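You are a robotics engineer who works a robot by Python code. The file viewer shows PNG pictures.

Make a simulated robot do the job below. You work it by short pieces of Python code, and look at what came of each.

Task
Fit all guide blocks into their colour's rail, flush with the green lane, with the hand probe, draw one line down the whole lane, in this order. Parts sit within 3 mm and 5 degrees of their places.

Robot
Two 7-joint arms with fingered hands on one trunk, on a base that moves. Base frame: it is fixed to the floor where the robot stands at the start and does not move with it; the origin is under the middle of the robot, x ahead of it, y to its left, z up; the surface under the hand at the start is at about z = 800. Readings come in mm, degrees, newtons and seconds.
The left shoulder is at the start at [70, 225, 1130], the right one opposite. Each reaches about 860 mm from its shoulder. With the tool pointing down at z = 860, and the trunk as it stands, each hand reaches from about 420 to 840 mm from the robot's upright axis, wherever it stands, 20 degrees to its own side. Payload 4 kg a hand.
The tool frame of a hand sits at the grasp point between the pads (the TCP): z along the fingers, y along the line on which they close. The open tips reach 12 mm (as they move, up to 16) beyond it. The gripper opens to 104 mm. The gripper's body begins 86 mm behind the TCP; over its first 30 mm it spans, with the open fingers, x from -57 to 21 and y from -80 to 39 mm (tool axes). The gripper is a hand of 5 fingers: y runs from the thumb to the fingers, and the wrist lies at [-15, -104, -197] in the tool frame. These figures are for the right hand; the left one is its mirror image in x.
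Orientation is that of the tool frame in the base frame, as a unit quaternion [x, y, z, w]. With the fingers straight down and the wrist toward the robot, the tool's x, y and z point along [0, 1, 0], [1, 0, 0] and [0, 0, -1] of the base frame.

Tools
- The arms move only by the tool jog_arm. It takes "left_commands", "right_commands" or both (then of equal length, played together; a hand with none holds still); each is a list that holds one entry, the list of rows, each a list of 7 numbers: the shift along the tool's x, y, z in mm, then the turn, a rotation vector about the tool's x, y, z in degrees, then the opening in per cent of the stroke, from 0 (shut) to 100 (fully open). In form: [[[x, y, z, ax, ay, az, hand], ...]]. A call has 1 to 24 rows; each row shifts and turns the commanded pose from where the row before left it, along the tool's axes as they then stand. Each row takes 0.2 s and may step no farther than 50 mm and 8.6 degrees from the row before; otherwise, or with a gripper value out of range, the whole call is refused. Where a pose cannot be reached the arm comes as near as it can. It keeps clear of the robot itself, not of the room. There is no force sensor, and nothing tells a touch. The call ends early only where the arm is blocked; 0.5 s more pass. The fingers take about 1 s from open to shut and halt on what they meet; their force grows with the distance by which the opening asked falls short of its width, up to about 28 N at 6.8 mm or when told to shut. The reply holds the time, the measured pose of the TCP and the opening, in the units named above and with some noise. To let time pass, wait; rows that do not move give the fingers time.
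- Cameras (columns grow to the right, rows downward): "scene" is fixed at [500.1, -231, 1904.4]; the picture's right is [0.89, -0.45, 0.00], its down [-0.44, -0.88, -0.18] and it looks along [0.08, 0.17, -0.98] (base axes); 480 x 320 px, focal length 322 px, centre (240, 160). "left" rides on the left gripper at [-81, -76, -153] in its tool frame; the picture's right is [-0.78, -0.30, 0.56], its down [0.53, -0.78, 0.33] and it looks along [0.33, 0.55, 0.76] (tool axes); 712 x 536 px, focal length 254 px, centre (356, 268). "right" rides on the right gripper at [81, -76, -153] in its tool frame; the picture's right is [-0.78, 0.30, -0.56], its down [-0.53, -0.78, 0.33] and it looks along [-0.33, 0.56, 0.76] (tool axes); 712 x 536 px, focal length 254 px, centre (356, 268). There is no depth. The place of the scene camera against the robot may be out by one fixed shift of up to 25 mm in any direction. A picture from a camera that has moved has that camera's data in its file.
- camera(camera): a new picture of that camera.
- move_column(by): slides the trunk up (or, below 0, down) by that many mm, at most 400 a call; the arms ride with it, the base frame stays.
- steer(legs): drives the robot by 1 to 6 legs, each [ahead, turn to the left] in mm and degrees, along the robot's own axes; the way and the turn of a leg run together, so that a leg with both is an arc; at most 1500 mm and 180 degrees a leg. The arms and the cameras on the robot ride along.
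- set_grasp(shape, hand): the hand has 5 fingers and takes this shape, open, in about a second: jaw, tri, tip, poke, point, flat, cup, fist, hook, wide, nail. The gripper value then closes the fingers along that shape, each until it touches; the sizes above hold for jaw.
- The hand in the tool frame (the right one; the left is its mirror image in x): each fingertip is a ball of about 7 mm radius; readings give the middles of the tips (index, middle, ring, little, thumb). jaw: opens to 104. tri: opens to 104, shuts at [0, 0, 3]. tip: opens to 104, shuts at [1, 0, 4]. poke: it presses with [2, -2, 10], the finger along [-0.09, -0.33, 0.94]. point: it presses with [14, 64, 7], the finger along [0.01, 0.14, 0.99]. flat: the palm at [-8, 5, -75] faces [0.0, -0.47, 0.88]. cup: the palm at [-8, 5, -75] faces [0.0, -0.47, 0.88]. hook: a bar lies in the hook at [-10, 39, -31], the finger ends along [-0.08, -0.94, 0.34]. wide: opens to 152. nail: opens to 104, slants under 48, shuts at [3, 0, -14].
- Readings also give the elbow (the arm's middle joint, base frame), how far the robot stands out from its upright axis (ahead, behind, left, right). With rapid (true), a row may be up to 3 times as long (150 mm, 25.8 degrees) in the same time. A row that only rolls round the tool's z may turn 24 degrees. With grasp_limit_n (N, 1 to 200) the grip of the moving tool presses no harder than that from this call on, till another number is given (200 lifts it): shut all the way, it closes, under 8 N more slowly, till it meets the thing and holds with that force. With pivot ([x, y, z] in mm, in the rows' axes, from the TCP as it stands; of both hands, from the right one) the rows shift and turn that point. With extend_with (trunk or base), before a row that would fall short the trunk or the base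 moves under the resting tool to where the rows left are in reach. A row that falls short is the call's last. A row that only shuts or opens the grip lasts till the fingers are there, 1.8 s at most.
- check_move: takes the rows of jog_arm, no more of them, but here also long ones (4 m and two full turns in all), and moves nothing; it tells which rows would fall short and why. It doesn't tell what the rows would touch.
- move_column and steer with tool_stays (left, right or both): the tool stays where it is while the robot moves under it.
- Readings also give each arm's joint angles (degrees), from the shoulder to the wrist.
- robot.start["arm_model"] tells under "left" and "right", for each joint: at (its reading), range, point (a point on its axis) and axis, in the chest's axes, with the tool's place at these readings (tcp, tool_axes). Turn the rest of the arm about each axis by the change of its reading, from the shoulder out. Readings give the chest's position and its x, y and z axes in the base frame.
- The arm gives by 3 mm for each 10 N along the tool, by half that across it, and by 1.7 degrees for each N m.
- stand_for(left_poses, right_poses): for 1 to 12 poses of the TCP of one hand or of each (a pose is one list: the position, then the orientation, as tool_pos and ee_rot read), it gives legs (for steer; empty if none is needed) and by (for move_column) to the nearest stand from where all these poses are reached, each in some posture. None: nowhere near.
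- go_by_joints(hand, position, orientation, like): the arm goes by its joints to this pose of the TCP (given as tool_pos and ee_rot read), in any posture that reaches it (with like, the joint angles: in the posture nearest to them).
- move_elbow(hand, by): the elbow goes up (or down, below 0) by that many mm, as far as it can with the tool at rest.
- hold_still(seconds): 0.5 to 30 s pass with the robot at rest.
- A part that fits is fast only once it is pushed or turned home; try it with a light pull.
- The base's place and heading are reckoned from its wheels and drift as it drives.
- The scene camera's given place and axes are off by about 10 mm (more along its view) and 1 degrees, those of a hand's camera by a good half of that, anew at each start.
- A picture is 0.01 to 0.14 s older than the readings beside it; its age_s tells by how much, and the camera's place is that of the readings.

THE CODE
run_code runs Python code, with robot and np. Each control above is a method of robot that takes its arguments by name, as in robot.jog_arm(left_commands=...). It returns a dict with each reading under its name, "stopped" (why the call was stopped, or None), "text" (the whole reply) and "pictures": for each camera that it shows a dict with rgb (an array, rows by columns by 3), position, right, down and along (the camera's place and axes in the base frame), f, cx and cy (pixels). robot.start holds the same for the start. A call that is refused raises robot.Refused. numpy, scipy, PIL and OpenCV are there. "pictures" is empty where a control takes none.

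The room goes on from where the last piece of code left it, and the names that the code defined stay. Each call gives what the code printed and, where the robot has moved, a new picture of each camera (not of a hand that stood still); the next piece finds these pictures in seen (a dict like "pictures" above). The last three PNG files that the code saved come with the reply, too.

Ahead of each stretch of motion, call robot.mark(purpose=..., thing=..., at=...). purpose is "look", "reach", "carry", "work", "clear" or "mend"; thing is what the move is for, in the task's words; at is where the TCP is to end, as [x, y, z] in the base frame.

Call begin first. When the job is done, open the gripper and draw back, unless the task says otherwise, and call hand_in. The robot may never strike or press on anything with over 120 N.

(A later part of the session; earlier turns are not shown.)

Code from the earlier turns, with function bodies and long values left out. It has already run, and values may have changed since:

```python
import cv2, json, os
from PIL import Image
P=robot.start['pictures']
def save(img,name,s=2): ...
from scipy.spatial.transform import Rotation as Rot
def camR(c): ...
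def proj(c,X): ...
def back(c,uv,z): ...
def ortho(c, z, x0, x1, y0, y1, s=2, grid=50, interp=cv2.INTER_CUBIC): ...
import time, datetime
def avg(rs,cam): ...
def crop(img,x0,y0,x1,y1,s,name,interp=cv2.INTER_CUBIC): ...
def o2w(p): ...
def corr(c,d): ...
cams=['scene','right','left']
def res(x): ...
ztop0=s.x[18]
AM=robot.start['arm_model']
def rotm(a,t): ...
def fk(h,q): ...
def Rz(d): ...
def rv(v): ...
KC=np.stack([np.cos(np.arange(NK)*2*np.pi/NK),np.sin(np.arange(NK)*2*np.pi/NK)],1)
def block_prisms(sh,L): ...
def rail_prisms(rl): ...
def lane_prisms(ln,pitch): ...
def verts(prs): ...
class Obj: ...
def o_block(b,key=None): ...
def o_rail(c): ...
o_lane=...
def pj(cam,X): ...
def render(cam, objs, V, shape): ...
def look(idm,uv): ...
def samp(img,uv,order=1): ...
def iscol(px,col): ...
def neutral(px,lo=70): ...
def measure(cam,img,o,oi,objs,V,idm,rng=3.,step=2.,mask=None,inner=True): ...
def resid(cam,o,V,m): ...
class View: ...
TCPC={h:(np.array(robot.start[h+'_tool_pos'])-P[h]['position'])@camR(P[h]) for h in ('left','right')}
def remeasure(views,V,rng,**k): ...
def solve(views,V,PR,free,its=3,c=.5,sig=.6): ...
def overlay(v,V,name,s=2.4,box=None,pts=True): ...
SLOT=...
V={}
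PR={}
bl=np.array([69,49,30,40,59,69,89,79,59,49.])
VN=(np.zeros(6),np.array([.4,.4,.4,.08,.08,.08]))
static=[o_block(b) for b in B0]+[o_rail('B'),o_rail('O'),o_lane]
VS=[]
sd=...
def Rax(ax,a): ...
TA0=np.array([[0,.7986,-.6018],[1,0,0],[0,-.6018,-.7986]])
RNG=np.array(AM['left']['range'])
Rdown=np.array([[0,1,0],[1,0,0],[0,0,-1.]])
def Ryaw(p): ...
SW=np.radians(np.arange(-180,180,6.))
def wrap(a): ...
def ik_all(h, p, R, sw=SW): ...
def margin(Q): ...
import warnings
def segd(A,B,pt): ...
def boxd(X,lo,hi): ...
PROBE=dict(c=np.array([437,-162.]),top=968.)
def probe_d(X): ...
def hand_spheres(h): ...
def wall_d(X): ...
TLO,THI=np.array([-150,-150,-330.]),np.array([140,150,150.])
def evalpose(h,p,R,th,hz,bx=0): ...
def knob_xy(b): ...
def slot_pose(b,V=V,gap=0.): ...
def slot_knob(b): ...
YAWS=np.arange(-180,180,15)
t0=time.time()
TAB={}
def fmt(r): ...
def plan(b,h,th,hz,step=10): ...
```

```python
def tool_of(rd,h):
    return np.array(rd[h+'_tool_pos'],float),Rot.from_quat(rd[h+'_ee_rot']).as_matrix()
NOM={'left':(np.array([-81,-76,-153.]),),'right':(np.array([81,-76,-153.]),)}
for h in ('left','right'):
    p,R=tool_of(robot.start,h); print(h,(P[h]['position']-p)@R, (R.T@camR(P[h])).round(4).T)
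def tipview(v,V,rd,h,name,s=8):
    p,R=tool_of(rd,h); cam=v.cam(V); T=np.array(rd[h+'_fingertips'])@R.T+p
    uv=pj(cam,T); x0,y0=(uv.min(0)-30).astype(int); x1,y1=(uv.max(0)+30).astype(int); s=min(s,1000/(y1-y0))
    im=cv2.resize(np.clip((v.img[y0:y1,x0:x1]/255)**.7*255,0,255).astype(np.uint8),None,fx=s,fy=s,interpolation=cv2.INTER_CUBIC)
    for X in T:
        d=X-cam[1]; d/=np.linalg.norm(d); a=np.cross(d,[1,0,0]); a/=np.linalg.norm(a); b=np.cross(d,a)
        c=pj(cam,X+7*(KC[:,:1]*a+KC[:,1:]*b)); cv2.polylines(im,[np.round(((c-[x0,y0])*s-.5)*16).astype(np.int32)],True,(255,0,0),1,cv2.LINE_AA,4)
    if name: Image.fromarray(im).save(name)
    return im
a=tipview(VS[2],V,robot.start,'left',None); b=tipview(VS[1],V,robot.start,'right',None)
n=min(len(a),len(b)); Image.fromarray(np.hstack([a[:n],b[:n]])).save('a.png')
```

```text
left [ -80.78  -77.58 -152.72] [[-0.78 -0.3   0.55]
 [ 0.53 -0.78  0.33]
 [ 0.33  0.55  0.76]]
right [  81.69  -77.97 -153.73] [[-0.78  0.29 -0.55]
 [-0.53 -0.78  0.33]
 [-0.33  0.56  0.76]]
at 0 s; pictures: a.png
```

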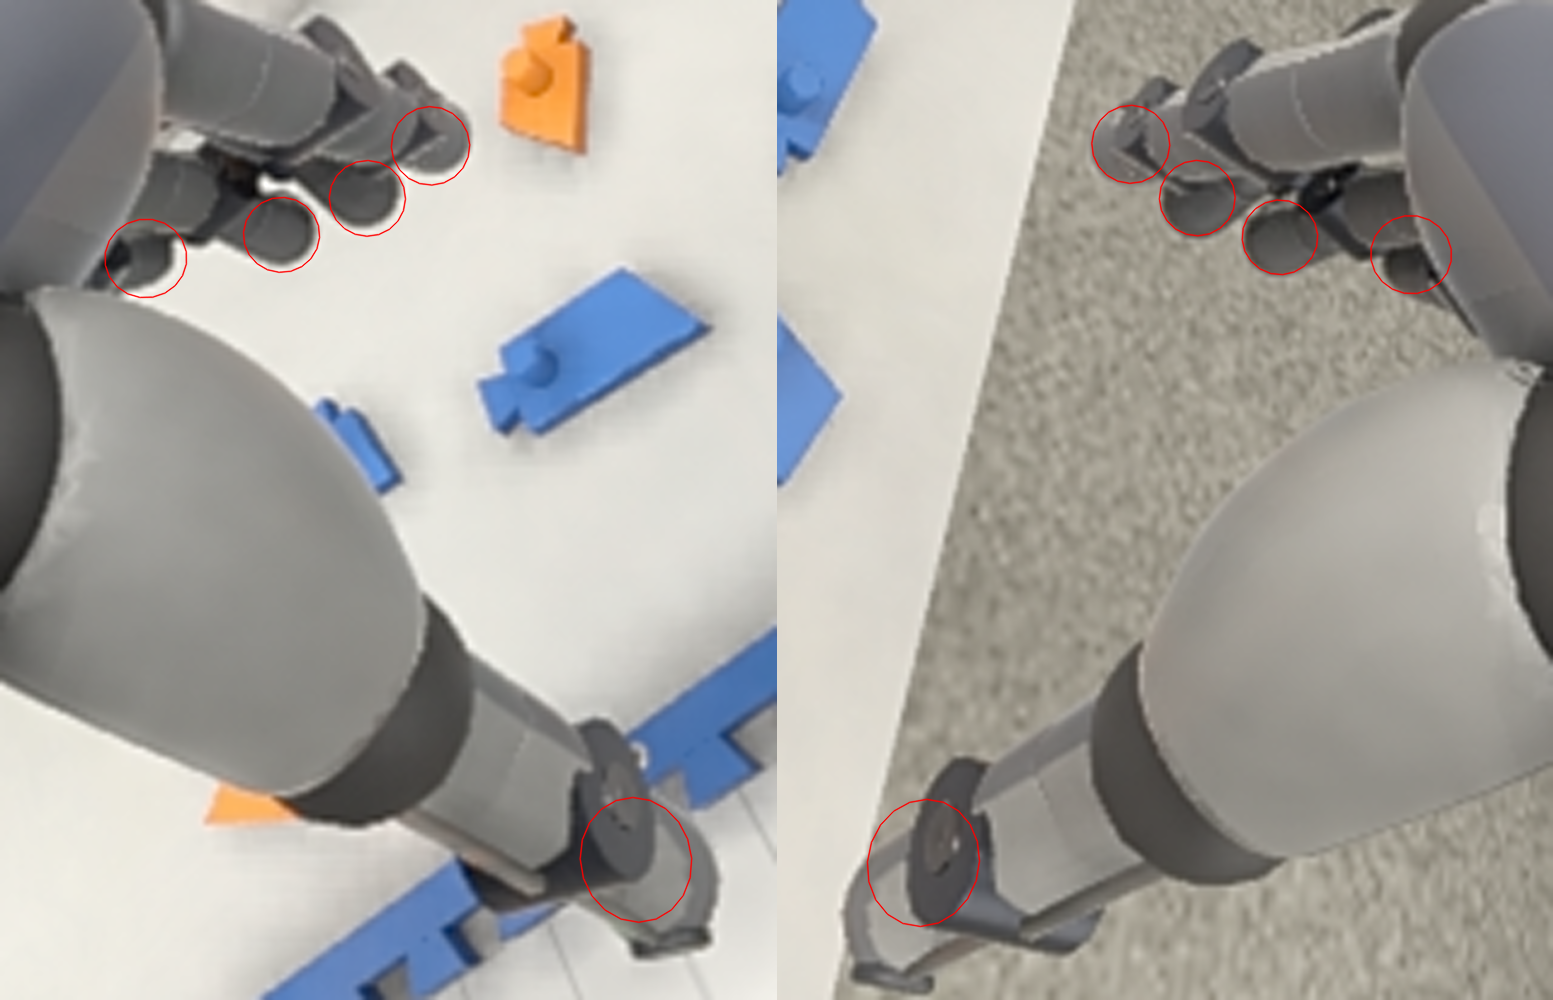

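```python
robot.mark(purpose="reach",thing="orange guide block",at=[537,323,835])
r=robot.set_grasp(shape='tri',hand='left'); print(r['text'])
r=robot.move_column(by=90,tool_stays='left'); print(r['text'])
RD=r
```

```text
clock: 0.9
left_tool_pos: [492.7, 94.4, 1055.0]
left_ee_rot: [0.706, 0.708, 0.001, 0.0]
left_finger_gap: 102.0
left_shape: tri
left_fingertips: [[-7.6, 57.8, 2.5], [9.1, 58.4, 4.4], [24.8, -8.8, -50.4], [36.4, -9.5, -54.9], [0.1, -59.7, 1.6]]
left_joint angles: [78.2, 28.5, -52.3, 119.0, 55.0, -115.2, 68.1]
left_elbow: [362.6, 370.8, 1080.4]
right_tool_pos: [515.1, -328.7, 1075.7]
right_ee_rot: [0.706, 0.708, -0.001, 0.001]
right_finger_gap: 103.8
right_shape: jaw
right_fingertips: [[6.3, 58.4, 2.7], [-11.1, 58.7, 4.3], [-28.0, 58.9, -0.3], [-42.8, 57.2, -19.4], [0.6, -58.4, 2.0]]
right_joint angles: [-13.8, 127.5, 19.1, 112.9, 100.5, -47.7, 41.6]
right_elbow: [137.3, -483.2, 1325.9]
trunk travel left (down, up): [-625.0, 315.0]
robot x, y, heading: [1.3, -1.7, -0.2]
stands out: [591.0, 270.0, 444.0, 564.0]
chest position: [-0.0, -0.6, 1130.4]
chest axes: [[1.0, 0.0, -0.0001], [0.0, 1.0, 0.0001], [0.0001, -0.0001, 1.0]]
clock: 2.8
left_tool_pos: [491.8, 96.0, 1052.6]
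left_ee_rot: [0.706, 0.708, 0.0, -0.001]
left_finger_gap: 102.0
left_shape: tri
left_fingertips: [[-7.6, 57.8, 2.5], [9.1, 58.4, 4.4], [24.4, -6.6, -54.7], [36.4, -8.0, -61.6], [-0.3, -60.1, 2.0]]
left_joint angles: [67.9, 32.3, -58.8, 123.1, 45.0, -106.9, 69.8]
left_elbow: [344.1, 386.1, 1118.9]
right_tool_pos: [515.0, -328.1, 1165.7]
right_ee_rot: [0.706, 0.708, -0.002, 0.0]
right_finger_gap: 103.8
right_shape: jaw
right_fingertips: [[6.3, 58.4, 2.7], [-11.1, 58.7, 4.3], [-28.0, 58.9, -0.3], [-42.8, 57.2, -19.4], [0.6, -58.4, 2.0]]
right_joint angles: [-13.7, 127.5, 19.2, 112.7, 100.8, -47.9, 41.3]
right_elbow: [137.1, -483.4, 1417.0]
trunk travel left (down, up): [-715.0, 225.0]
robot x, y, heading: [1.3, -1.7, -0.2]
stands out: [591.0, 270.0, 462.0, 564.0]
chest position: [-0.1, 0.1, 1217.8]
chest axes: [[1.0, 0.0, -0.0002], [0.0, 1.0, 0.0001], [0.0002, -0.0001, 1.0]]
at 3 s; pictures: scene, right
```

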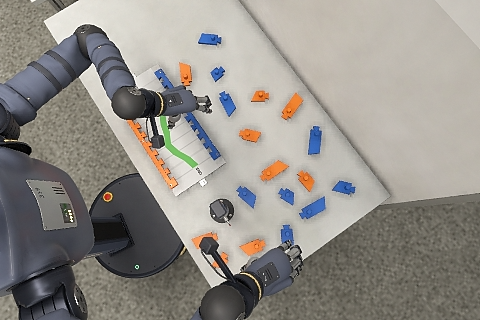

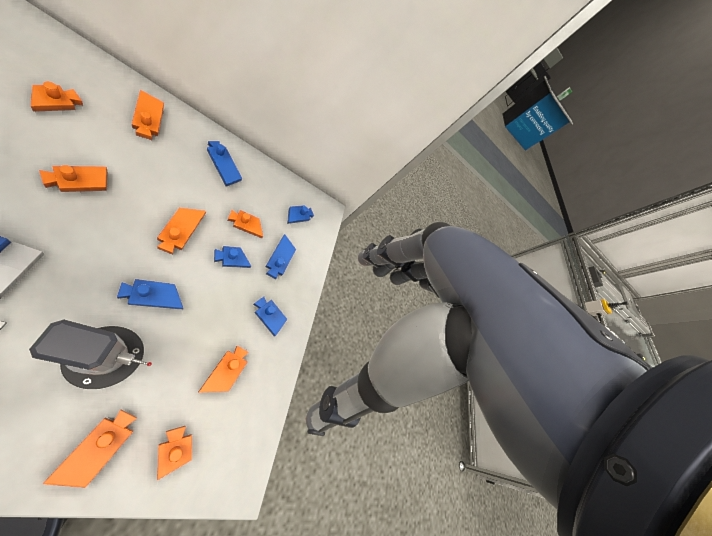

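```python
STAND=[None]; NV=[0]; placed={}
def snap(h,objs,n=4,rd=None):
    rs=[robot.camera(camera=h) for i in range(n)]
    NV[0]+=1; nm='%s%d'%(h[0],NV[0]); V['v_'+nm]=np.zeros(6); PR['v_'+nm]=VN
    v=View(nm,h,rs[-1]['pictures'][h],avg(rs,h),list(objs),STAND[0]); v.rd=RD
    return v
def fitv(vs,free,sched=((5,1.5),(3,1),(2,.6),(1.5,.4)),its=2,pr=None):
    for rng,c in sched:
        remeasure(vs,V,rng); sd,n,e=solve(vs,V,pr or PR,free,its,c)
    return sd,n,round(e,3)
VS[1].rd=robot.start; VS[2].rd=robot.start
vr=snap('right',static); vl=snap('left',static)
print(vr.p,vl.p)
for v in (vr,vl):
    p,R=tool_of(RD,v.cn); print((v.p-p)@R)
    print(fitv([v],['v_'+v.name],pr={'v_'+v.name:(np.zeros(6),np.array([3,3,3,.5,.5,.5]))})[1:],V['v_'+v.name])
VS+=[vr,vl]
sd,n,e=fitv(VS,list(V),((2,.6),(1.5,.4)),3); print(n,e)
for k in V:
    if k[:2] not in ('p_','L_'): print(k,V[k].round(2),sd[k].round(2))
def smooth_path(wps,vmax=44,wmax=8.0,ease=True,rounds=25):
    # wps: list of (p,R,opening); corners rounded; returns list of (p,R,opening)
    ps=np.array([w[0] for w in wps],float); Rs=[w[1] for w in wps]; os_=np.array([w[2] for w in wps],float)
    rvs=[Rot.from_matrix(Rs[i].T@Rs[i+1]).as_rotvec() for i in range(len(wps)-1)]
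    L=np.array([max(np.linalg.norm(ps[i+1]-ps[i])/vmax,np.degrees(np.linalg.norm(rvs[i]))/wmax,1e-3) for i in range(len(rvs))])
    S=np.r_[0,np.cumsum(L)]; T=S[-1]
    if ease and T>1.5:
        n=int(np.ceil(T+1.1)); w=np.ones(n); w[0]=.5; w[-1]=.4
    else: n=max(1,int(np.ceil(T))); w=np.ones(n)
    ss=np.cumsum(w)/w.sum()*T; out=[]
    for s in ss:
        i=min(np.searchsorted(S,s-1e-9)-1,len(L)-1); i=max(i,0); u=(s-S[i])/L[i]
        out.append((ps[i]+u*(ps[i+1]-ps[i]),Rs[i]@Rot.from_rotvec(rvs[i]*u).as_matrix(),os_[i]+u*(os_[i+1]-os_[i])))
    return out
def to_rows(p,R,path):
    rows=[]
    for q,Q,o in path:
        rows.append([*map(float,(q-p)@R),*map(float,np.degrees(Rot.from_matrix(R.T@Q).as_rotvec())),float(np.clip(o,0,100))]); p,R=q,Q
    return rows
def cur(h): return tool_of(RD,h)
def chk(h,poses):
    p,R=cur(h); r=robot.check_move(**{h+'_commands':[to_rows(p,R,[(np.array(a,float),Ryaw(y),30) for a,y in poses])]}); return r['text'].split('\n')[0]
for y in (-60,-30,0,30):
    print(y,chk('left',[((537,323,900),y),((537,323,833),y),((537,323,880),y),((*slot_knob('O1'),880),y-64),((*slot_knob('O1'),840),y-64)]))
print(slot_knob('O1'))
```

```text
[ 439.2 -248.  1316.8] [ 416.5   13.  1204.7]
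[  79.89  -76.   -151.11]
(889, np.float64(0.163)) [-3.07  0.95 -0.47  0.04 -0.22  0.06]
[ -82.57  -75.75 -152.11]
(1745, np.float64(0.142)) [-1.49  0.34  1.56 -0.    0.07 -0.02]
6002 0.146
m_scene [ -3.49   4.54 -10.75   0.43  -0.79  -0.25] [5.81 5.89 4.82 0.28 0.29 0.3 ]
m_right [ 0.   -1.6   3.68  0.58  0.8  -0.1 ] [2.62 2.56 2.64 0.19 0.14 0.23]
m_left [-0.13  2.38 -1.44  0.37  0.24  0.13] [2.57 2.55 2.63 0.18 0.12 0.24]
zt [813.72] [3.62]
blk [38.27  9.73 14.83 23.25 13.8  15.21  7.63 17.63] [0.22 0.11 0.39 0.27 0.11 0.19 0.21 0.29]
brd [394.85 184.31   8.16 822.64] [2.88 2.98 0.3  3.63]
rail [ 39.37  72.86  10.89  15.63  23.94  13.68  29.54 197.07] [0.24 0.44 0.26 0.27 0.36 0.1  0.19 1.19]
lane [-10.04   9.88  29.39  19.78  -0.    -9.76 -29.53 -19.96  -0.24   9.78  23.42] [0.31 0.24 0.26 0.22 0.15 0.15 0.21 0.17 0.12 0.16 0.15]
v_sscene [0. 0. 0. 0. 0. 0.] [0.4  0.4  0.4  0.08 0.08 0.08]
v_sright [ 0.83 -0.25 -0.01 -0.07 -0.01 -0.03] [0.33 0.31 0.37 0.06 0.06 0.06]
v_sleft [ 0.69 -0.18 -0.76  0.   -0.05 -0.  ] [0.29 0.29 0.29 0.06 0.06 0.06]
v_r1 [-0.8   0.24 -0.01  0.05 -0.01  0.03] [0.33 0.31 0.37 0.06 0.06 0.06]
v_l2 [-0.71  0.19  0.76 -0.01  0.05 -0.01] [0.29 0.29 0.29 0.06 0.06 0.06]
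-60 every row is in reach
-30 every row is in reach
0 every row is in reach
30 every row is in reach
[332.19 215.11]
at 3 s; pictures: scene
```

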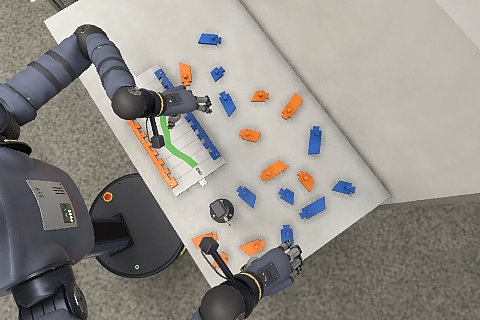

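```python
MNT={}
for h in ('left','right'):
    p,R=tool_of(robot.start,h); U,_,Vt=np.linalg.svd(R.T@camR(P[h])); MNT[h]=(NOM[h][0],U@Vt); TCPC[h]=-NOM[h][0]@MNT[h][1]
VN=(np.zeros(6),np.array([.5,.5,.5,.1,.1,.1]))
def rebase(v):
    p,R=tool_of(v.rd,v.cn); v.p=p+R@MNT[v.cn][0]
    v.R=Rot.from_matrix([R@MNT[v.cn][1],Rot.from_matrix(camR(v.pic)).as_matrix()]).mean().as_matrix(); PR['v_'+v.name]=VN
_snap=snap
def snap(h,objs,n=4):
    v=_snap(h,objs,n); rebase(v); return v
for v in VS[1:]: rebase(v); V['v_'+v.name][:]=0
LOG=[]
def run_rows(h,rows,**k):
    global RD
    r=robot.jog_arm(**{h+'_commands':[rows]},**k); RD=r; LOG.append((h,rows,{a:b for a,b in r.items() if a!='pictures'}))
    if r['stopped'] or 'short' in r['text'] or 'block' in r['text']: print('!!',r['stopped'],[l for l in r['text'].split('\n') if 'short' in l or 'block' in l])
    return r
def yaw_of(R): return np.degrees(np.arctan2(R[1,1],R[0,1]))
def show(h):
    p,R=cur(h); print('t',RD['clock'],h,'pos',p,'yaw %.1f'%yaw_of(R),'tilt',np.degrees(R[:2,2]).round(2),'gap',RD[h+'_finger_gap'],'q',RD[h+'_joint angles'],'elb',RD[h+'_elbow'],'chest z',RD['chest position'][2])
OPEN={'left':100,'right':100}
def go(h,wps,dry=False,**k):
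    p,R=cur(h); path=smooth_path([(p,R,OPEN[h])]+[(np.array(a,float),Ryaw(y) if np.isscalar(y) else y,o) for a,y,o in wps],**{a:k.pop(a) for a in ('vmax','wmax','ease') if a in k})
    rows=to_rows(p,R,path)
    if len(rows)<=24:
        t=robot.check_move(**{h+'_commands':[rows]})['text'].split('\n')[0]
        if dry or 'every row' not in t: print(len(rows),'rows:',t); return False
    elif dry: print(len(rows),'rows'); return False
    for i in range(0,len(rows),24):
        r=run_rows(h,rows[i:i+24],**k)
        if r['stopped']: break
    OPEN[h]=wps[-1][2]; show(h); return not r['stopped']
k=knob_xy('O1'); print(k)
go('left',[((*k,885),-15,34)])
print(RD['left_fingertips'])
v=snap('left',static)
print(fitv([v],['v_'+v.name],pr={'v_'+v.name:(np.zeros(6),np.array([3,3,3,.5,.5,.5]))},sched=((8,3),(5,1.5),(3,1),(2,.6)))[1:],V['v_'+v.name])
overlay(v,V,'a.png',2)
```

```text
[537.56 323.97]
t 4.9 left pos [537.8 323.8 883. ] yaw -15.0 tilt [0. 0.] gap 35.4 q [42.8, 67.0, -56.8, 105.3, 55.7, -49.2, 25.5] elb [174.5, 523.4, 1120.9] chest z 1219.9
[[-9.6, 22.9, 4.0], [9.6, 24.8, 3.7], [25.2, -7.0, -56.8], [36.4, -8.0, -61.6], [0.5, -23.3, 3.3]]
(1576, np.float64(0.279)) [-0.32 -4.76  3.35 -0.13 -0.08 -0.08]
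at 5 s; pictures: scene, left, a.png
```

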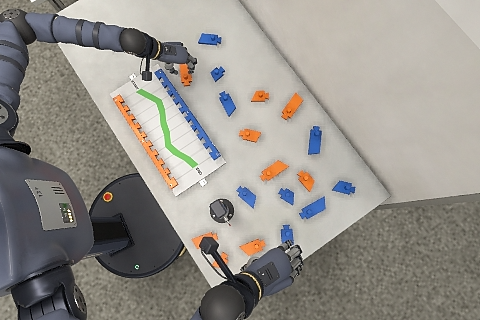

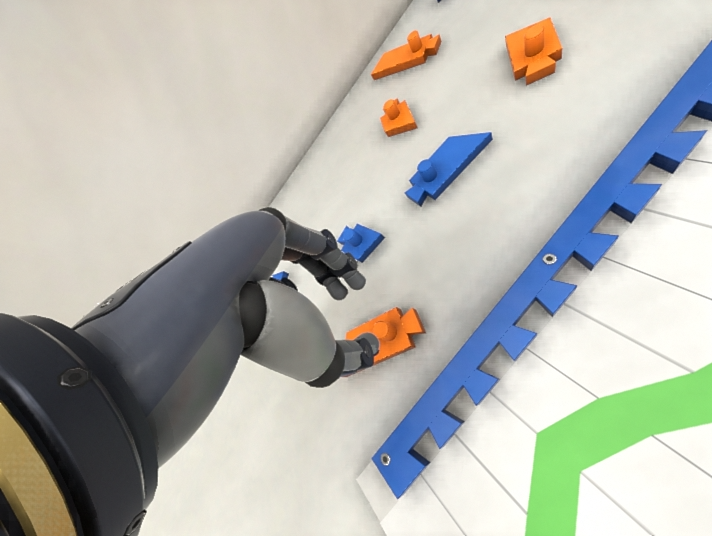

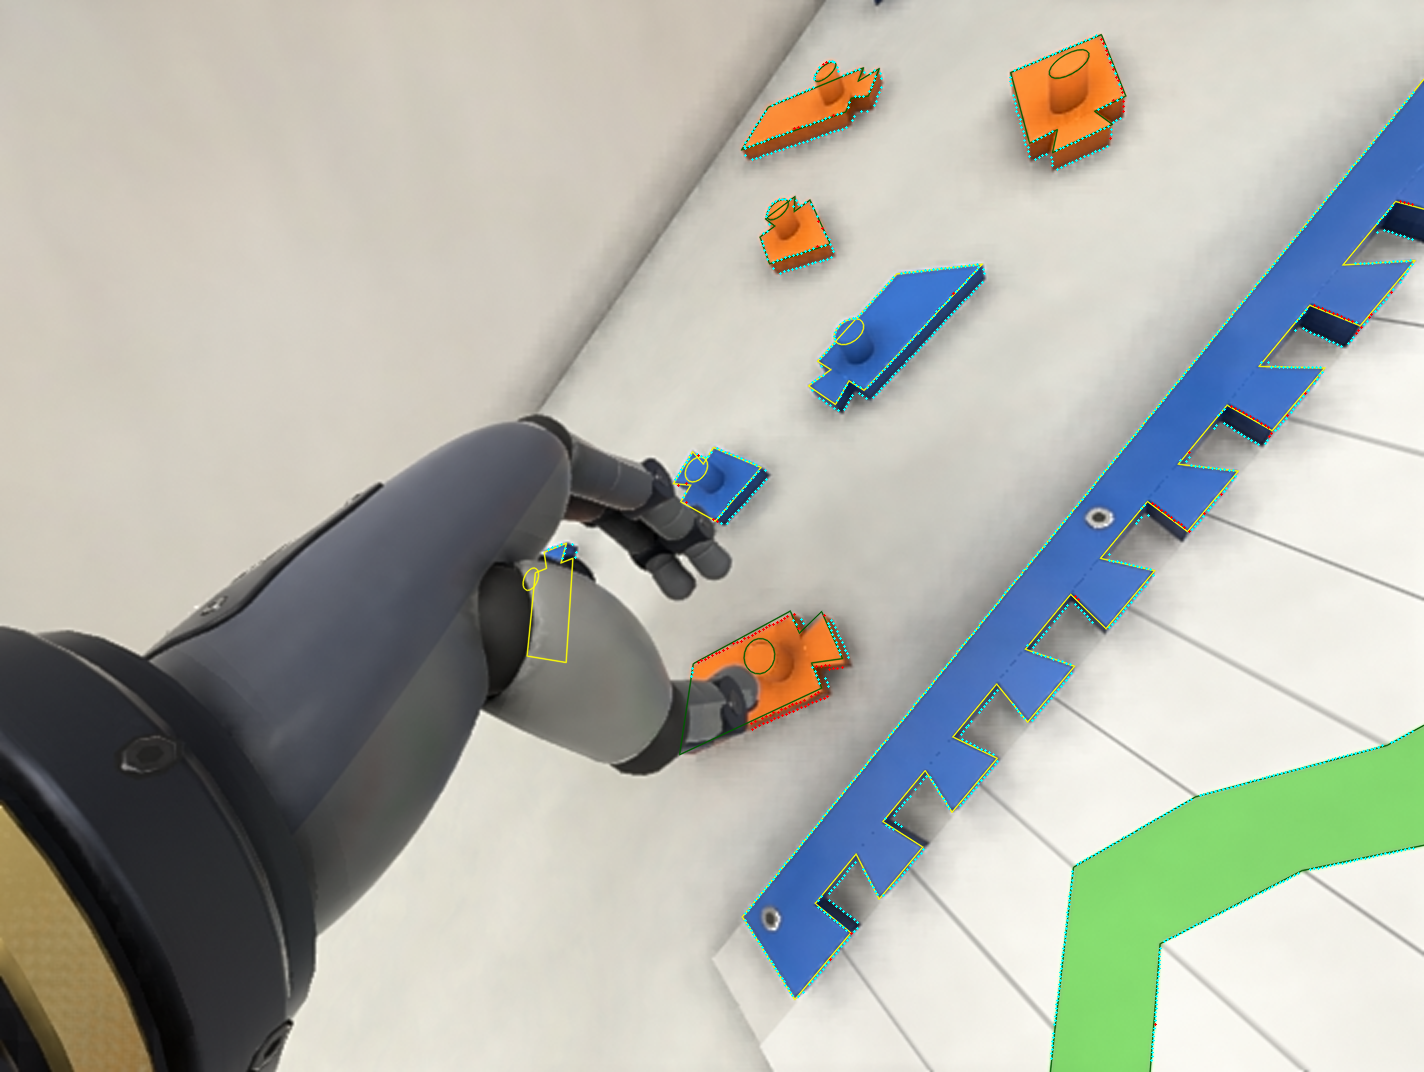

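```python
for c in cams: V['e_'+c]=np.zeros(5); PR['e_'+c]=(np.zeros(5),np.full(5,.2))
def eidx(o,m): return np.where(m['K']==0,'BOG'.index(o.col),3 if o.col=='B' else 4)
def solve(views,V,PR,free,its=3,c=.5,sig=.6):
    free=[k for k in free]; idx={}; n=0
    for k in free: idx[k]=n; n+=len(V[k])
    for it in range(its):
        Hh=np.zeros((n,n)); g=np.zeros(n); allr=[]
        for v in views:
            cam=v.cam(V); cs={}
            for k in v.deps:
                if k in idx:
                    for a in range(len(V[k])):
                        V[k][a]+=1e-3; cs[idx[k]+a]=v.cam(V); V[k][a]-=1e-3
            for oi,m in v.meas.items():
                o=v.objs[oi]; prs,R,t=o.fn(V); X=verts(prs)@R.T+t; X=X[m['I']]*(1-m['T'][:,None])+X[m['J']]*m['T'][:,None]
                r=((pj(cam,X)-m['M'])*m['N']).sum(1); cols=[];Jc=[]
                for ii,c2 in cs.items(): cols.append(ii); Jc.append((((pj(c2,X)-m['M'])*m['N']).sum(1)-r)/1e-3)
                for k in o.deps:
                    if k in idx:
                        for a in range(len(V[k])):
                            V[k][a]+=1e-3; Jc.append((resid(cam,o,V,m)-r)/1e-3); V[k][a]-=1e-3; cols.append(idx[k]+a)
                ei=eidx(o,m); r=r+V['e_'+v.cn][ei]; allr.append(r); m['r']=r
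                if 'e_'+v.cn in idx:
                    for a in np.unique(ei): cols.append(idx['e_'+v.cn]+a); Jc.append((ei==a)*1.)
                if not cols: continue
                Jm=np.array(Jc).T; cols=np.array(cols)
                w=1/(1+(r/c)**2)/sig**2*np.where(m['K']==0,1,.5)*(.5 if v.cn=='scene' else 1)
                Hh[np.ix_(cols,cols)]+=Jm.T@(Jm*w[:,None]); g[cols]+=Jm.T@(w*r)
        for k in free:
            mu,sd=PR.get(k,(V[k],np.full(len(V[k]),20.))); i=idx[k]+np.arange(len(V[k]))
            Hh[i,i]+=1/np.asarray(sd)**2; g[i]+=(V[k]-mu)/np.asarray(sd)**2
        d=-np.linalg.solve(Hh,g)
        for k in free: V[k]+=d[idx[k]:idx[k]+len(V[k])]
    sd=np.sqrt(np.diag(np.linalg.inv(Hh))); r=np.concatenate(allr)
    return {k:sd[idx[k]:idx[k]+len(V[k])] for k in free},len(r),1.48*np.median(abs(r))
def scene_view(objs,n=6):
    rs=[robot.camera(camera='scene') for i in range(n)]; NV[0]+=1
    return View('s%d'%NV[0],'scene',rs[-1]['pictures']['scene'],avg(rs,'scene'),list(objs))
fitv([v],['p_O1','p_B2'],((5,1.5),(3,1)))
vs=scene_view(static); VS+=[v,vs]
sd,n,e=fitv(VS,list(V),((3,1),(2,.6),(1.5,.4)),3); print(n,e)
def rep(sd,skip=('p_','L_')):
    for k in sd:
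        if k[:2] not in skip: print(k,V[k].round(2),sd[k].round(2))
rep(sd); print(V['p_O1'],V['L_O1'],knob_xy('O1'))
print({b:V['L_'+b].round(1).tolist() for b in SLOT})
tipview(v,V,v.rd,'left','a.png')
```

```text
8225 0.136
m_scene [ -2.17   0.44 -25.64   0.24  -0.78  -0.31] [4.22 4.27 3.38 0.19 0.19 0.18]
m_right [ 2.18  0.63  3.09  0.56  0.83 -0.18] [2.5  2.23 2.58 0.13 0.11 0.15]
m_left [-0.67  5.51 -0.95  0.44  0.27  0.07] [2.47 2.26 2.5  0.11 0.09 0.15]
zt [804.83] [2.9]
blk [39.05 10.27 15.12 23.77 14.08 15.49  7.78 18.05] [0.14 0.11 0.36 0.21 0.08 0.17 0.18 0.23]
brd [393.11 189.93   8.19 814.03] [2.22 2.4  0.18 2.9 ]
rail [ 40.15  74.33  11.66  15.84  24.87  13.9   30.05 200.85] [0.1  0.18 0.15 0.16 0.18 0.05 0.09 0.49]
lane [-10.27  10.09  29.89  19.96  -0.13 -10.05 -30.16 -20.29  -0.18  10.02  24.2 ] [0.29 0.1  0.09 0.08 0.08 0.13 0.14 0.12 0.12 0.16 0.1 ]
v_sscene [0. 0. 0. 0. 0. 0.] [0.4  0.4  0.4  0.08 0.08 0.08]
v_sright [ 0.18  0.32  0.22 -0.01  0.05 -0.02] [0.39 0.38 0.39 0.07 0.07 0.07]
v_sleft [-0.41  0.64 -0.69  0.03  0.01  0.05] [0.35 0.35 0.32 0.06 0.06 0.06]
v_r1 [-0.15 -0.37 -0.24 -0.01 -0.08  0.03] [0.39 0.38 0.39 0.07 0.07 0.07]
v_l2 [ 0.37 -0.77  0.35  0.03 -0.02 -0.04] [0.35 0.35 0.32 0.06 0.06 0.06]
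v_l3 [ 0.02  0.18  0.33 -0.08  0.02 -0.03] [0.47 0.45 0.4  0.07 0.06 0.06]
e_scene [ 0.06  0.21 -0.05  0.    0.  ] [0.04 0.04 0.08 0.2  0.2 ]
e_right [-0.09  0.09  0.    0.01  0.03] [0.04 0.04 0.2  0.16 0.08]
e_left [-0.14 -0.05 -0.13 -0.06  0.1 ] [0.04 0.04 0.05 0.06 0.06]
[531.95 318.    71.52] [81.73 61.42] [536.86 332.7 ]
{'B9': [51.9, 71.4], 'B7': [31.8, 51.3], 'B2': [41.5, 32.1], 'B5': [61.6, 42.3], 'B1': [71.7, 61.7], 'B6': [91.4, 72.0], 'B4': [81.8, 91.9], 'B3': [62.0, 81.4], 'B8': [51.5, 61.5], 'O7': [52.7, 71.5], 'O5': [71.5, 91.0], 'O3': [91.1, 81.3], 'O1': [81.7, 61.4], 'O4': [61.4, 51.7], 'O2': [51.2, 31.7], 'O9': [31.3, 41.4], 'O6': [41.3, 60.8], 'O8': [61.6, 71.3]}
at 5 s; pictures: a.png
```

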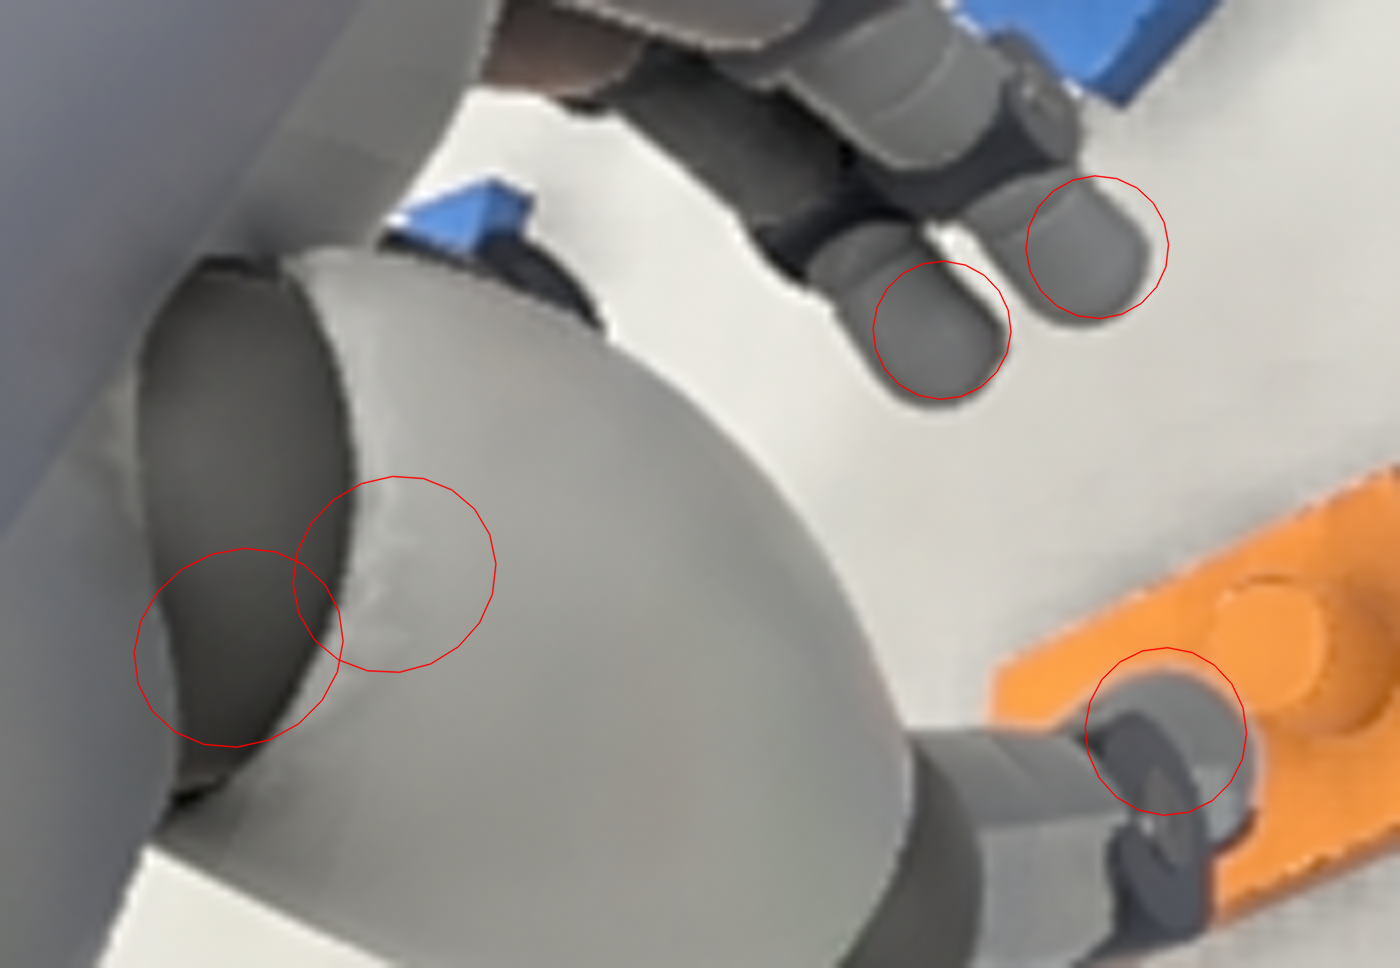

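```python
PR['m_left']=(np.array([.3,3.8,0,0,0,0]),np.array([.8,.8,4,.5,.5,.5]))
PR['m_right']=(np.array([.1,-2.8,0,0,0,0]),np.array([.8,.8,4,.5,.5,.5]))
PR['rail']=(np.array([40,74,11,16,25,14,30,200.]),np.array([.01,.3,2,2,2,1,1,1]))
PR['lane']=(np.array([-10,10,30,20,0,-10,-30,-20,0,10,24.]),np.full(11,.1))
for b in SLOT:
    k=SLOT[b]; c=PR['lane'][0][:10]
    L=(61.4-c[[k+1,k]]) if b[0]=='B' else (61.4+c[[k,k+1]])
    L=L.mean()+(L-L.mean())*39/40; PR['L_'+b]=(L,np.array([.3,.3]))
sd,n,e=fitv(VS,list(V),((2,.6),(1.5,.4)),3); print(n,e); rep(sd)
print(V['p_O1'],V['L_O1'],knob_xy('O1'),sd['p_O1'])
print(np.array([V['L_'+b]-PR['L_'+b][0] for b in SLOT]).T)
p,R=cur('left'); print((np.r_[knob_xy('O1'),V['zt'][0]+10]-p)@R)
```

```text
8235 0.139
m_scene [ -0.47  -1.61 -20.03   0.22  -0.74  -0.35] [3.81 3.78 1.64 0.19 0.19 0.13]
m_right [ 0.44 -2.2   6.89  0.55  0.84 -0.24] [0.72 0.67 1.58 0.11 0.09 0.12]
m_left [-0.27  3.99  3.28  0.43  0.26  0.03] [0.73 0.65 1.57 0.09 0.08 0.11]
zt [803.16] [1.41]
blk [38.95 10.21 15.1  23.7  14.03 15.43  7.71 18.09] [0.08 0.11 0.34 0.2  0.07 0.14 0.16 0.21]
brd [396.61 189.58   8.24 812.33] [1.15 0.72 0.13 1.39]
rail [ 40.    74.08  11.57  15.75  24.75  13.84  29.95 200.1 ] [0.01 0.05 0.14 0.15 0.17 0.04 0.05 0.1 ]
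lane [-10.02  10.04  29.86  19.94  -0.05 -10.01 -30.03 -20.11  -0.09   9.98  24.06] [0.09 0.07 0.05 0.05 0.06 0.08 0.07 0.07 0.08 0.08 0.06]
v_sscene [0. 0. 0. 0. 0. 0.] [0.4  0.4  0.4  0.08 0.08 0.08]
v_sright [ 0.1   0.16  0.29  0.    0.04 -0.01] [0.38 0.37 0.37 0.07 0.07 0.07]
v_sleft [-0.3   0.74 -0.83  0.02  0.02  0.04] [0.33 0.32 0.29 0.06 0.06 0.06]
v_r1 [-0.18 -0.43 -0.38 -0.   -0.09  0.04] [0.39 0.38 0.37 0.07 0.07 0.07]
v_l2 [ 0.48 -0.67  0.21  0.02 -0.01 -0.04] [0.33 0.32 0.29 0.06 0.06 0.06]
v_l3 [-0.1   0.2   0.68 -0.08  0.02 -0.03] [0.46 0.33 0.3  0.06 0.06 0.06]
e_scene [ 0.06  0.21 -0.04  0.    0.  ] [0.04 0.04 0.08 0.2  0.2 ]
e_right [-0.09  0.08  0.   -0.    0.  ] [0.03 0.03 0.2  0.16 0.07]
e_left [-0.13 -0.06 -0.1  -0.06  0.07] [0.03 0.03 0.04 0.06 0.06]
[534.85 317.24  71.54] [81.17 61.58] [539.74 331.88] [1.31 0.68 0.24]
[[ 0.06  0.03  0.04  0.06  0.    0.01  0.04  0.03 -0.02  0.23 -0.15 -0.12  0.02  0.   -0.03 -0.08 -0.12 -0.05]
 [ 0.04  0.01  0.09  0.11  0.    0.05  0.04 -0.01  0.01  0.05 -0.14 -0.11 -0.07  0.04 -0.02 -0.01 -0.15 -0.07]]
[ 8.31 -0.21 69.84]
at 5 s; pictures: none, as the robot has not moved
```

```python
def grasp_pos(b,yaw,dz=23.0):
    R=Ryaw(yaw); return np.r_[knob_xy(b),V['zt'][0]+dz]-R@[0,2.0,0]
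g=grasp_pos('O1',-15); print(g)
robot.mark(purpose="reach",thing="orange guide block",at=g.tolist())
go('left',[(g+[0,0,22],-15,32),(g,-15,32)],vmax=22)
v=snap('left',static); print(fitv([v],['v_'+v.name],((3,1),(2,.6),(1.5,.4)))[1:],V['v_'+v.name]); VS.append(v)
p,R=cur('left'); print((np.r_[knob_xy('O1'),V['zt'][0]+10]-p)@R, RD['left_fingertips'])
overlay(v,V,'a.png',6,(280,210,470,380),pts=False)
```

```text
[537.8  332.4  826.16]
t 6.1 left pos [539.  332.4 828.8] yaw -14.9 tilt [0. 0.] gap 35.4 q [40.2, 65.0, -61.1, 99.6, 52.3, -41.6, 25.5] elb [181.9, 517.4, 1107.2] chest z 1219.7
(1400, np.float64(0.172)) [-1.01  0.56 -0.15  0.01 -0.01 -0.  ]
[-0.31  0.85 15.64] [[-8.0, 23.2, 3.7], [8.8, 24.0, 3.2], [25.2, -7.0, -56.8], [36.0, -8.7, -61.4], [0.2, -25.6, 3.5]]
at 6 s; pictures: scene, left, a.png
```

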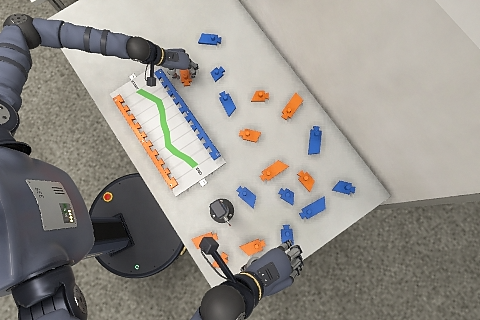

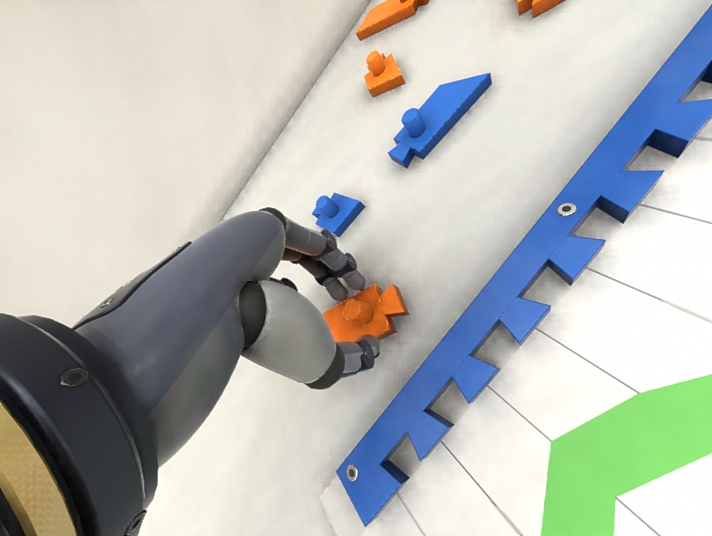

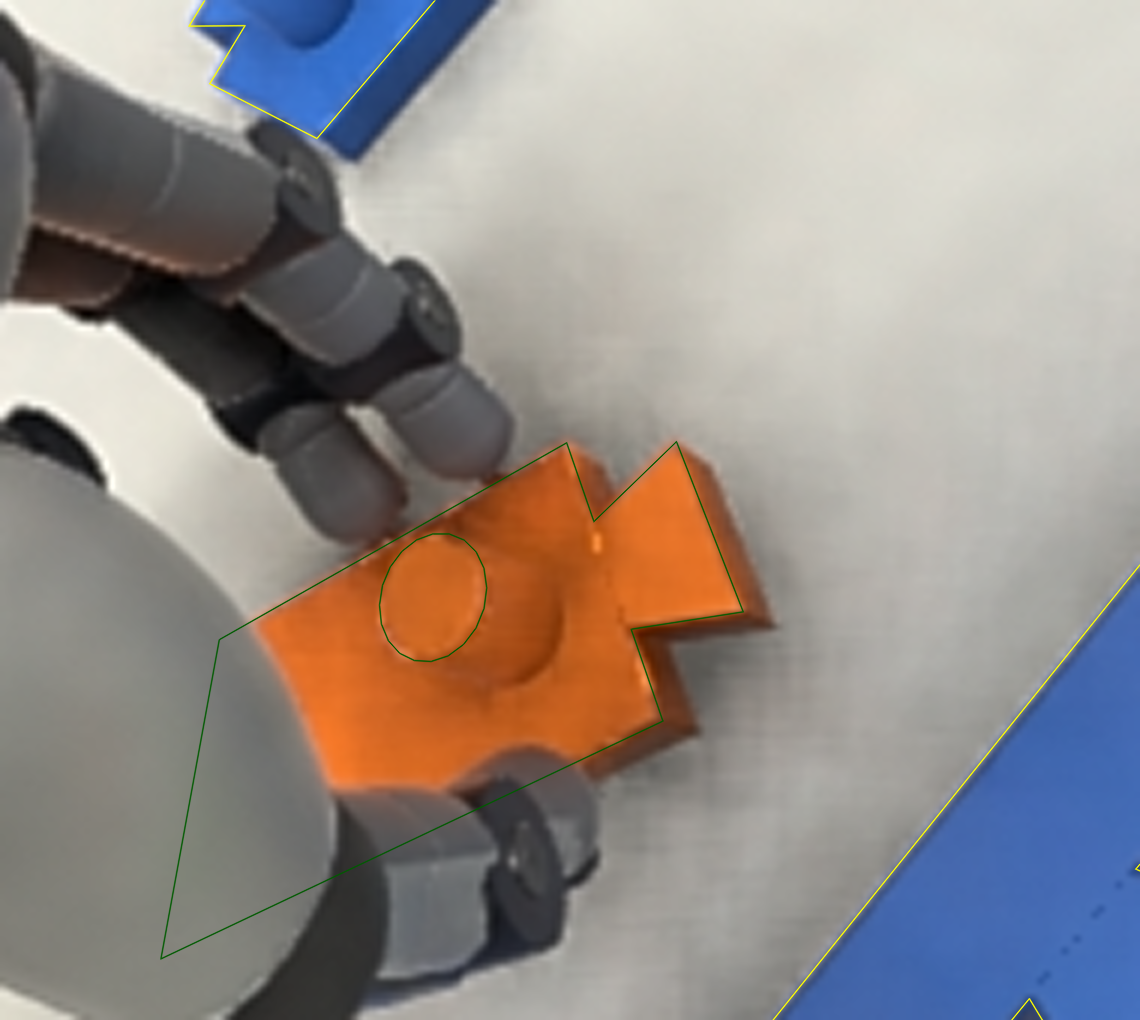

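```python
run_rows('left',[[0,-0.8,2.2,0,0,0,32],[0,0,0,0,0,0,0]],grasp_limit_n=15); OPEN['left']=0; show('left'); print(RD['left_fingertips'])
v=snap('left',static); print(fitv([v],['v_'+v.name,'p_O1'],((3,1),(2,.6),(1.5,.4)))[1:],V['v_'+v.name],V['p_O1'])
overlay(v,V,'a.png',6,(280,210,470,380),pts=False)
```

```text
t 8.0 left pos [537.4 332.1 826.1] yaw -15.0 tilt [0. 0.] gap 4.3 q [39.9, 64.9, -61.1, 99.6, 52.0, -41.4, 25.7] elb [177.0, 516.8, 1106.9] chest z 1219.7
[[-9.5, 5.0, 3.6], [8.2, 10.3, 3.3], [24.4, -6.6, -57.5], [37.2, -8.6, -63.1], [0.0, -12.6, 2.3]]
(1384, np.float64(0.153)) [-0.21  0.03  0.32 -0.06  0.06 -0.03] [531.62 319.21  70.42]
at 8 s; pictures: scene, left, a.png
```

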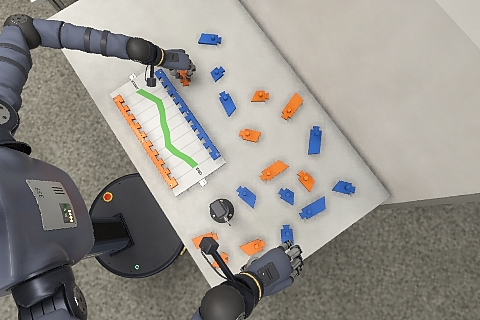

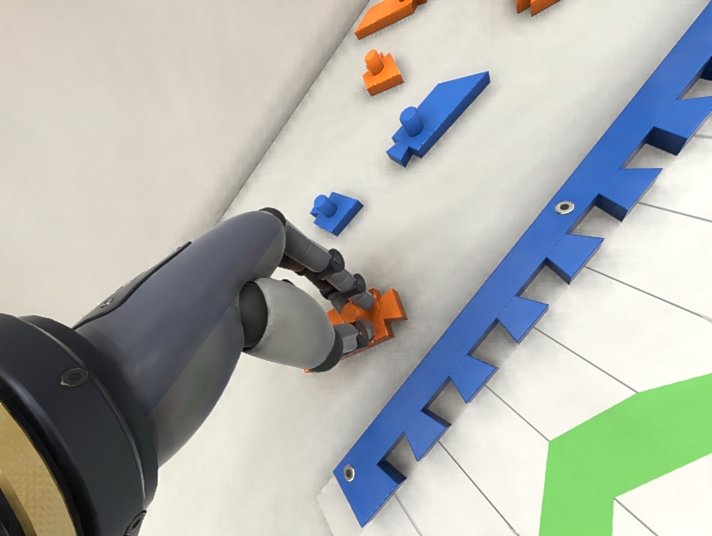

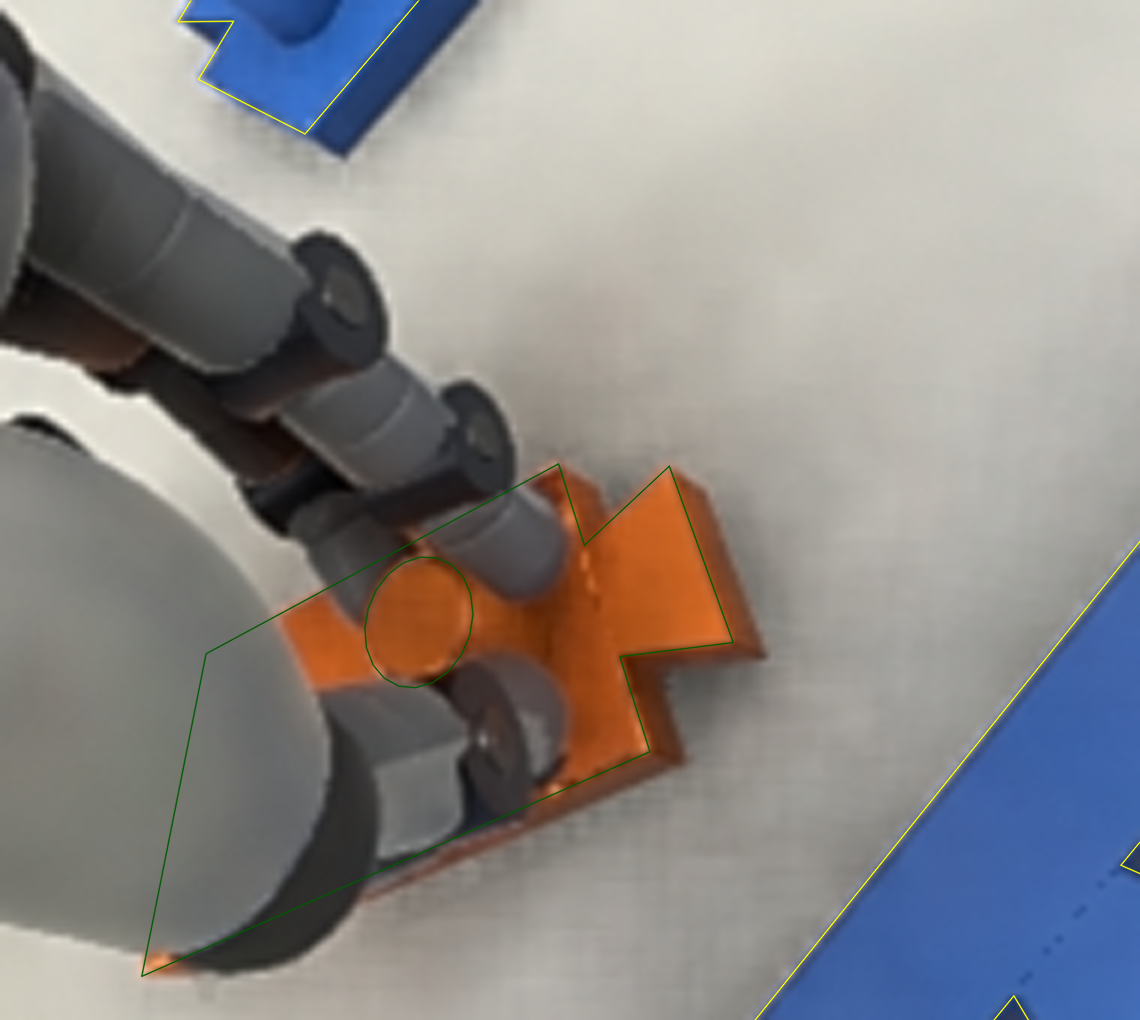

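```python
EST={}
def tool_from_view(v):
    R,p=v.cam(V)[:2]; d=V['m_'+v.cn]; R0=R@rv(d[3:]).T; p0=p-R0@d[:3]; Rt=R0@MNT[v.cn][1].T
    return p0-Rt@MNT[v.cn][0],Rt
def cur(h): return EST[h] if h in EST else tool_of(RD,h)
_run_rows=run_rows
def run_rows(h,rows,**k):
    p,R=cur(h); r=_run_rows(h,rows,**k)
    for w in rows: p=p+R@np.array(w[:3]); R=R@rv(w[3:6])
    EST[h]=(p,R); OPEN[h]=rows[-1][6]
    if r['stopped'] or np.linalg.norm(p-tool_of(r,h)[0])>12: print('EST off',p,tool_of(r,h)[0]); EST.pop(h)
    return r
def show(h):
    p,R=tool_of(RD,h); print('t',RD['clock'],h,'pos',p,'yaw %.1f'%yaw_of(R),'gap',RD[h+'_finger_gap'],'q',np.round(RD[h+'_joint angles']).astype(int).tolist(),'elb',np.round(RD[h+'_elbow']),'chest z',RD['chest position'][2])
def GP(): return np.array([V['blk'][5],0,V['blk'][1]+10])
def o_held(b,key,R0,t0):
    # block pose = (R0,t0) moved by V[key]: shift and turn about the grip point, base axes
    def fn(V):
        d=V[key]; Q=rv(d[3:]); g=t0+R0@GP()
        return block_prisms(V['blk'],V['L_'+b]),Q@R0,g+Q@(t0-g)+d[:3]
    return Obj(b,b[0],[key,'L_'+b,'blk'],fn)
HELD={}
def set_held(h,b,v,Rb,tb):
    p,R=tool_from_view(v); EST[h]=(p,R); HELD[h]=(b,R.T@Rb,(tb-p)@R)
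def world_objs(excl=None):
    L=[]
    for b in SLOT:
        if b==excl or b in [x[0] for x in HELD.values()]: continue
        L.append(o_placed(b) if b in placed else o_block(b))
    return L+[o_rail('B'),o_rail('O'),o_lane]
def o_placed(b):
    def fn(V):
        o,a=slot_pose(b,V,0.6); d=V['q_'+b]
        return block_prisms(V['blk'],V['L_'+b]),Rz(a+d[2]),o+Rz(a)@[d[0],d[1],0]
    return Obj(b,b[0],['q_'+b,'L_'+b,'blk','brd','rail'],fn)
def tool_for(h,Rb,tb):
    b,Rr,tr=HELD[h]; R=Rb@Rr.T; return tb-R@tr,R
def place_pose(h,dz,gap=.6):
    o,a=slot_pose(HELD[h][0],V,gap); return tool_for(h,Rz(a),o+[0,0,dz])
WIDE=(np.zeros(6),np.array([3,3,3,.5,.5,.5]))
def locate(h,objs=None,n=4,sched=((6,2),(3,1),(2,.6),(1.5,.4)),keep=True):
    v=snap(h,objs or world_objs(),n); key='v_'+v.name
    res=fitv([v],[key],sched,pr={key:WIDE}); EST[h]=tool_from_view(v)
    print(v.name,'n,err',res[1:],'pose corr',V[key])
    if keep: VS.append(v)
    return v
def look_held(h,sig=(1,1,.3,2,2,2),n=4,verbose=True):
    b,Rr,tr=HELD[h]; objs=world_objs(); v=snap(h,objs,n); key='v_'+v.name
    p,R=tool_from_view(v); V['w0']=np.zeros(6)
    v.objs=objs+[o_held(b,'w0',R@Rr,p+R@tr)]
    for rng,c in ((6,2),(3,1),(2,.6),(1.5,.4)):
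        p,R=tool_from_view(v); v.objs[-1]=o_held(b,'w0',R@Rr,p+R@tr)
        remeasure([v],V,rng); v.meas.pop(len(objs),None); sd,n1,e1=solve([v],V,{key:WIDE},[key],2,c)
    p,R=tool_from_view(v); wk='w_'+v.name; V[wk]=np.zeros(6); v.objs[-1]=o_held(b,wk,R@Rr,p+R@tr); PR[wk]=(np.zeros(6),np.array(sig,float))
    for rng,c in ((5,2),(3,1),(2,.6),(1.5,.4),(1.5,.4)):
        remeasure([v],V,rng); allm=v.meas; v.meas={len(objs):allm[len(objs)]}; sd,n2,e2=solve([v],V,PR,[wk],2,c,sig=.4); v.meas=allm
    _,Rb,tb=v.objs[-1].fn(V); set_held(h,b,v,Rb,tb); VS.append(v)
    if verbose:
        print(v.name,'static',n1,round(e1,2),V[key],'| held',n2,round(e2,2),'moved in hand',V[wk],'sd',sd[wk]); slot_err(b,Rb,tb)
    return v
def slot_err(b,Rb,tb):
    o,a=slot_pose(b,V,.6); A=Rz(a); e=(tb-o)@A; w=np.degrees(Rot.from_matrix(A.T@Rb).as_rotvec())
    print('   vs slot: along %.2f across %.2f up %.2f | roll %.2f pitch %.2f yaw %.2f'%(*e,*w)); return e,w
def zoom(v,name='a.png',s=6,half=(95,80),pts=False,c=None):
    c=c if c is not None else ((358,322) if v.cn=='left' else (354,322))
    return overlay(v,V,name,s,(c[0]-half[0],c[1]-half[1],c[0]+half[0],c[1]+half[1]),pts=pts)
V['p_O1g']=V['p_O1'].copy()
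V['p_O1'][:]=[534.85,317.24,71.54]
v.objs=[o if o.name!='O1' else o_block('O1','p_O1g') for o in v.objs]; VS.append(v)
set_held('left','O1',v,Rz(V['p_O1g'][2]),np.r_[V['p_O1g'][:2],V['zt'][0]])
p,R=cur('left'); tp,tR=place_pose('left',19); print(p,tp,yaw_of(tR))
robot.mark(purpose="carry",thing="orange guide block",at=place_pose('left',0)[0].tolist())
def carry(h,dz,zc=885,via=(),**k):
    p,R=cur(h); tp,tR=place_pose(h,dz); y0=yaw_of(R); dy=k.pop('dy',float(wrap(yaw_of(tR)-y0)))
    d=tp-p; d[2]=0; D=np.linalg.norm(d); u=d/D
    pts=[p+[0,0,22],np.r_[(p+u*12)[:2],zc-12]]+([np.array(a,float) for a in via] or [np.r_[(p+u*45)[:2],zc],np.r_[(tp-u*45)[:2],zc]])+[np.r_[(tp-u*8)[:2],max(zc-10,tp[2]+10)],tp]
    s=np.r_[0,0,np.cumsum([np.linalg.norm((pts[i+1]-pts[i])[:2]) for i in range(1,len(pts)-2)])]; s=np.r_[s/s[-1],1]
    w=[(q,Ryaw(y0+dy*f) if 0<f<1 else (R if f==0 else tR),0) for q,f in zip(pts,s)]
    return go(h,w,**k)
carry('left',19,vmax=36)
v=look_held('left'); zoom(v,pts=True); print(RD['left_fingertips'])
```

```text
[537.44 332.32 826.65] [332.47 219.61 854.82] -77.14053767914035
t 10.7 left pos [331.  219.3 858.5] yaw -77.3 gap 2.4 q [35, 78, -66, 128, 86, -41, -39] elb [ 125.  546. 1154.] chest z 1219.7
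l7 static 1542 0.22 [ 0.32 -0.27 -1.79  0.11  0.02 -0.02] | held 67 0.21 moved in hand [ 0.55 -0.41 -0.28  1.77  1.09 -0.59] sd [0.14 0.16 0.27 0.6  0.37 0.18]
   vs slot: along -1.03 across -0.18 up 20.88 | roll 2.01 pitch 0.71 yaw -0.78
[[-8.3, 4.0, 4.4], [7.8, 11.4, 3.7], [25.0, -4.5, -66.1], [37.0, -5.9, -71.0], [0.0, -12.6, 2.3]]
at 11 s; pictures: scene, left, a.png
```

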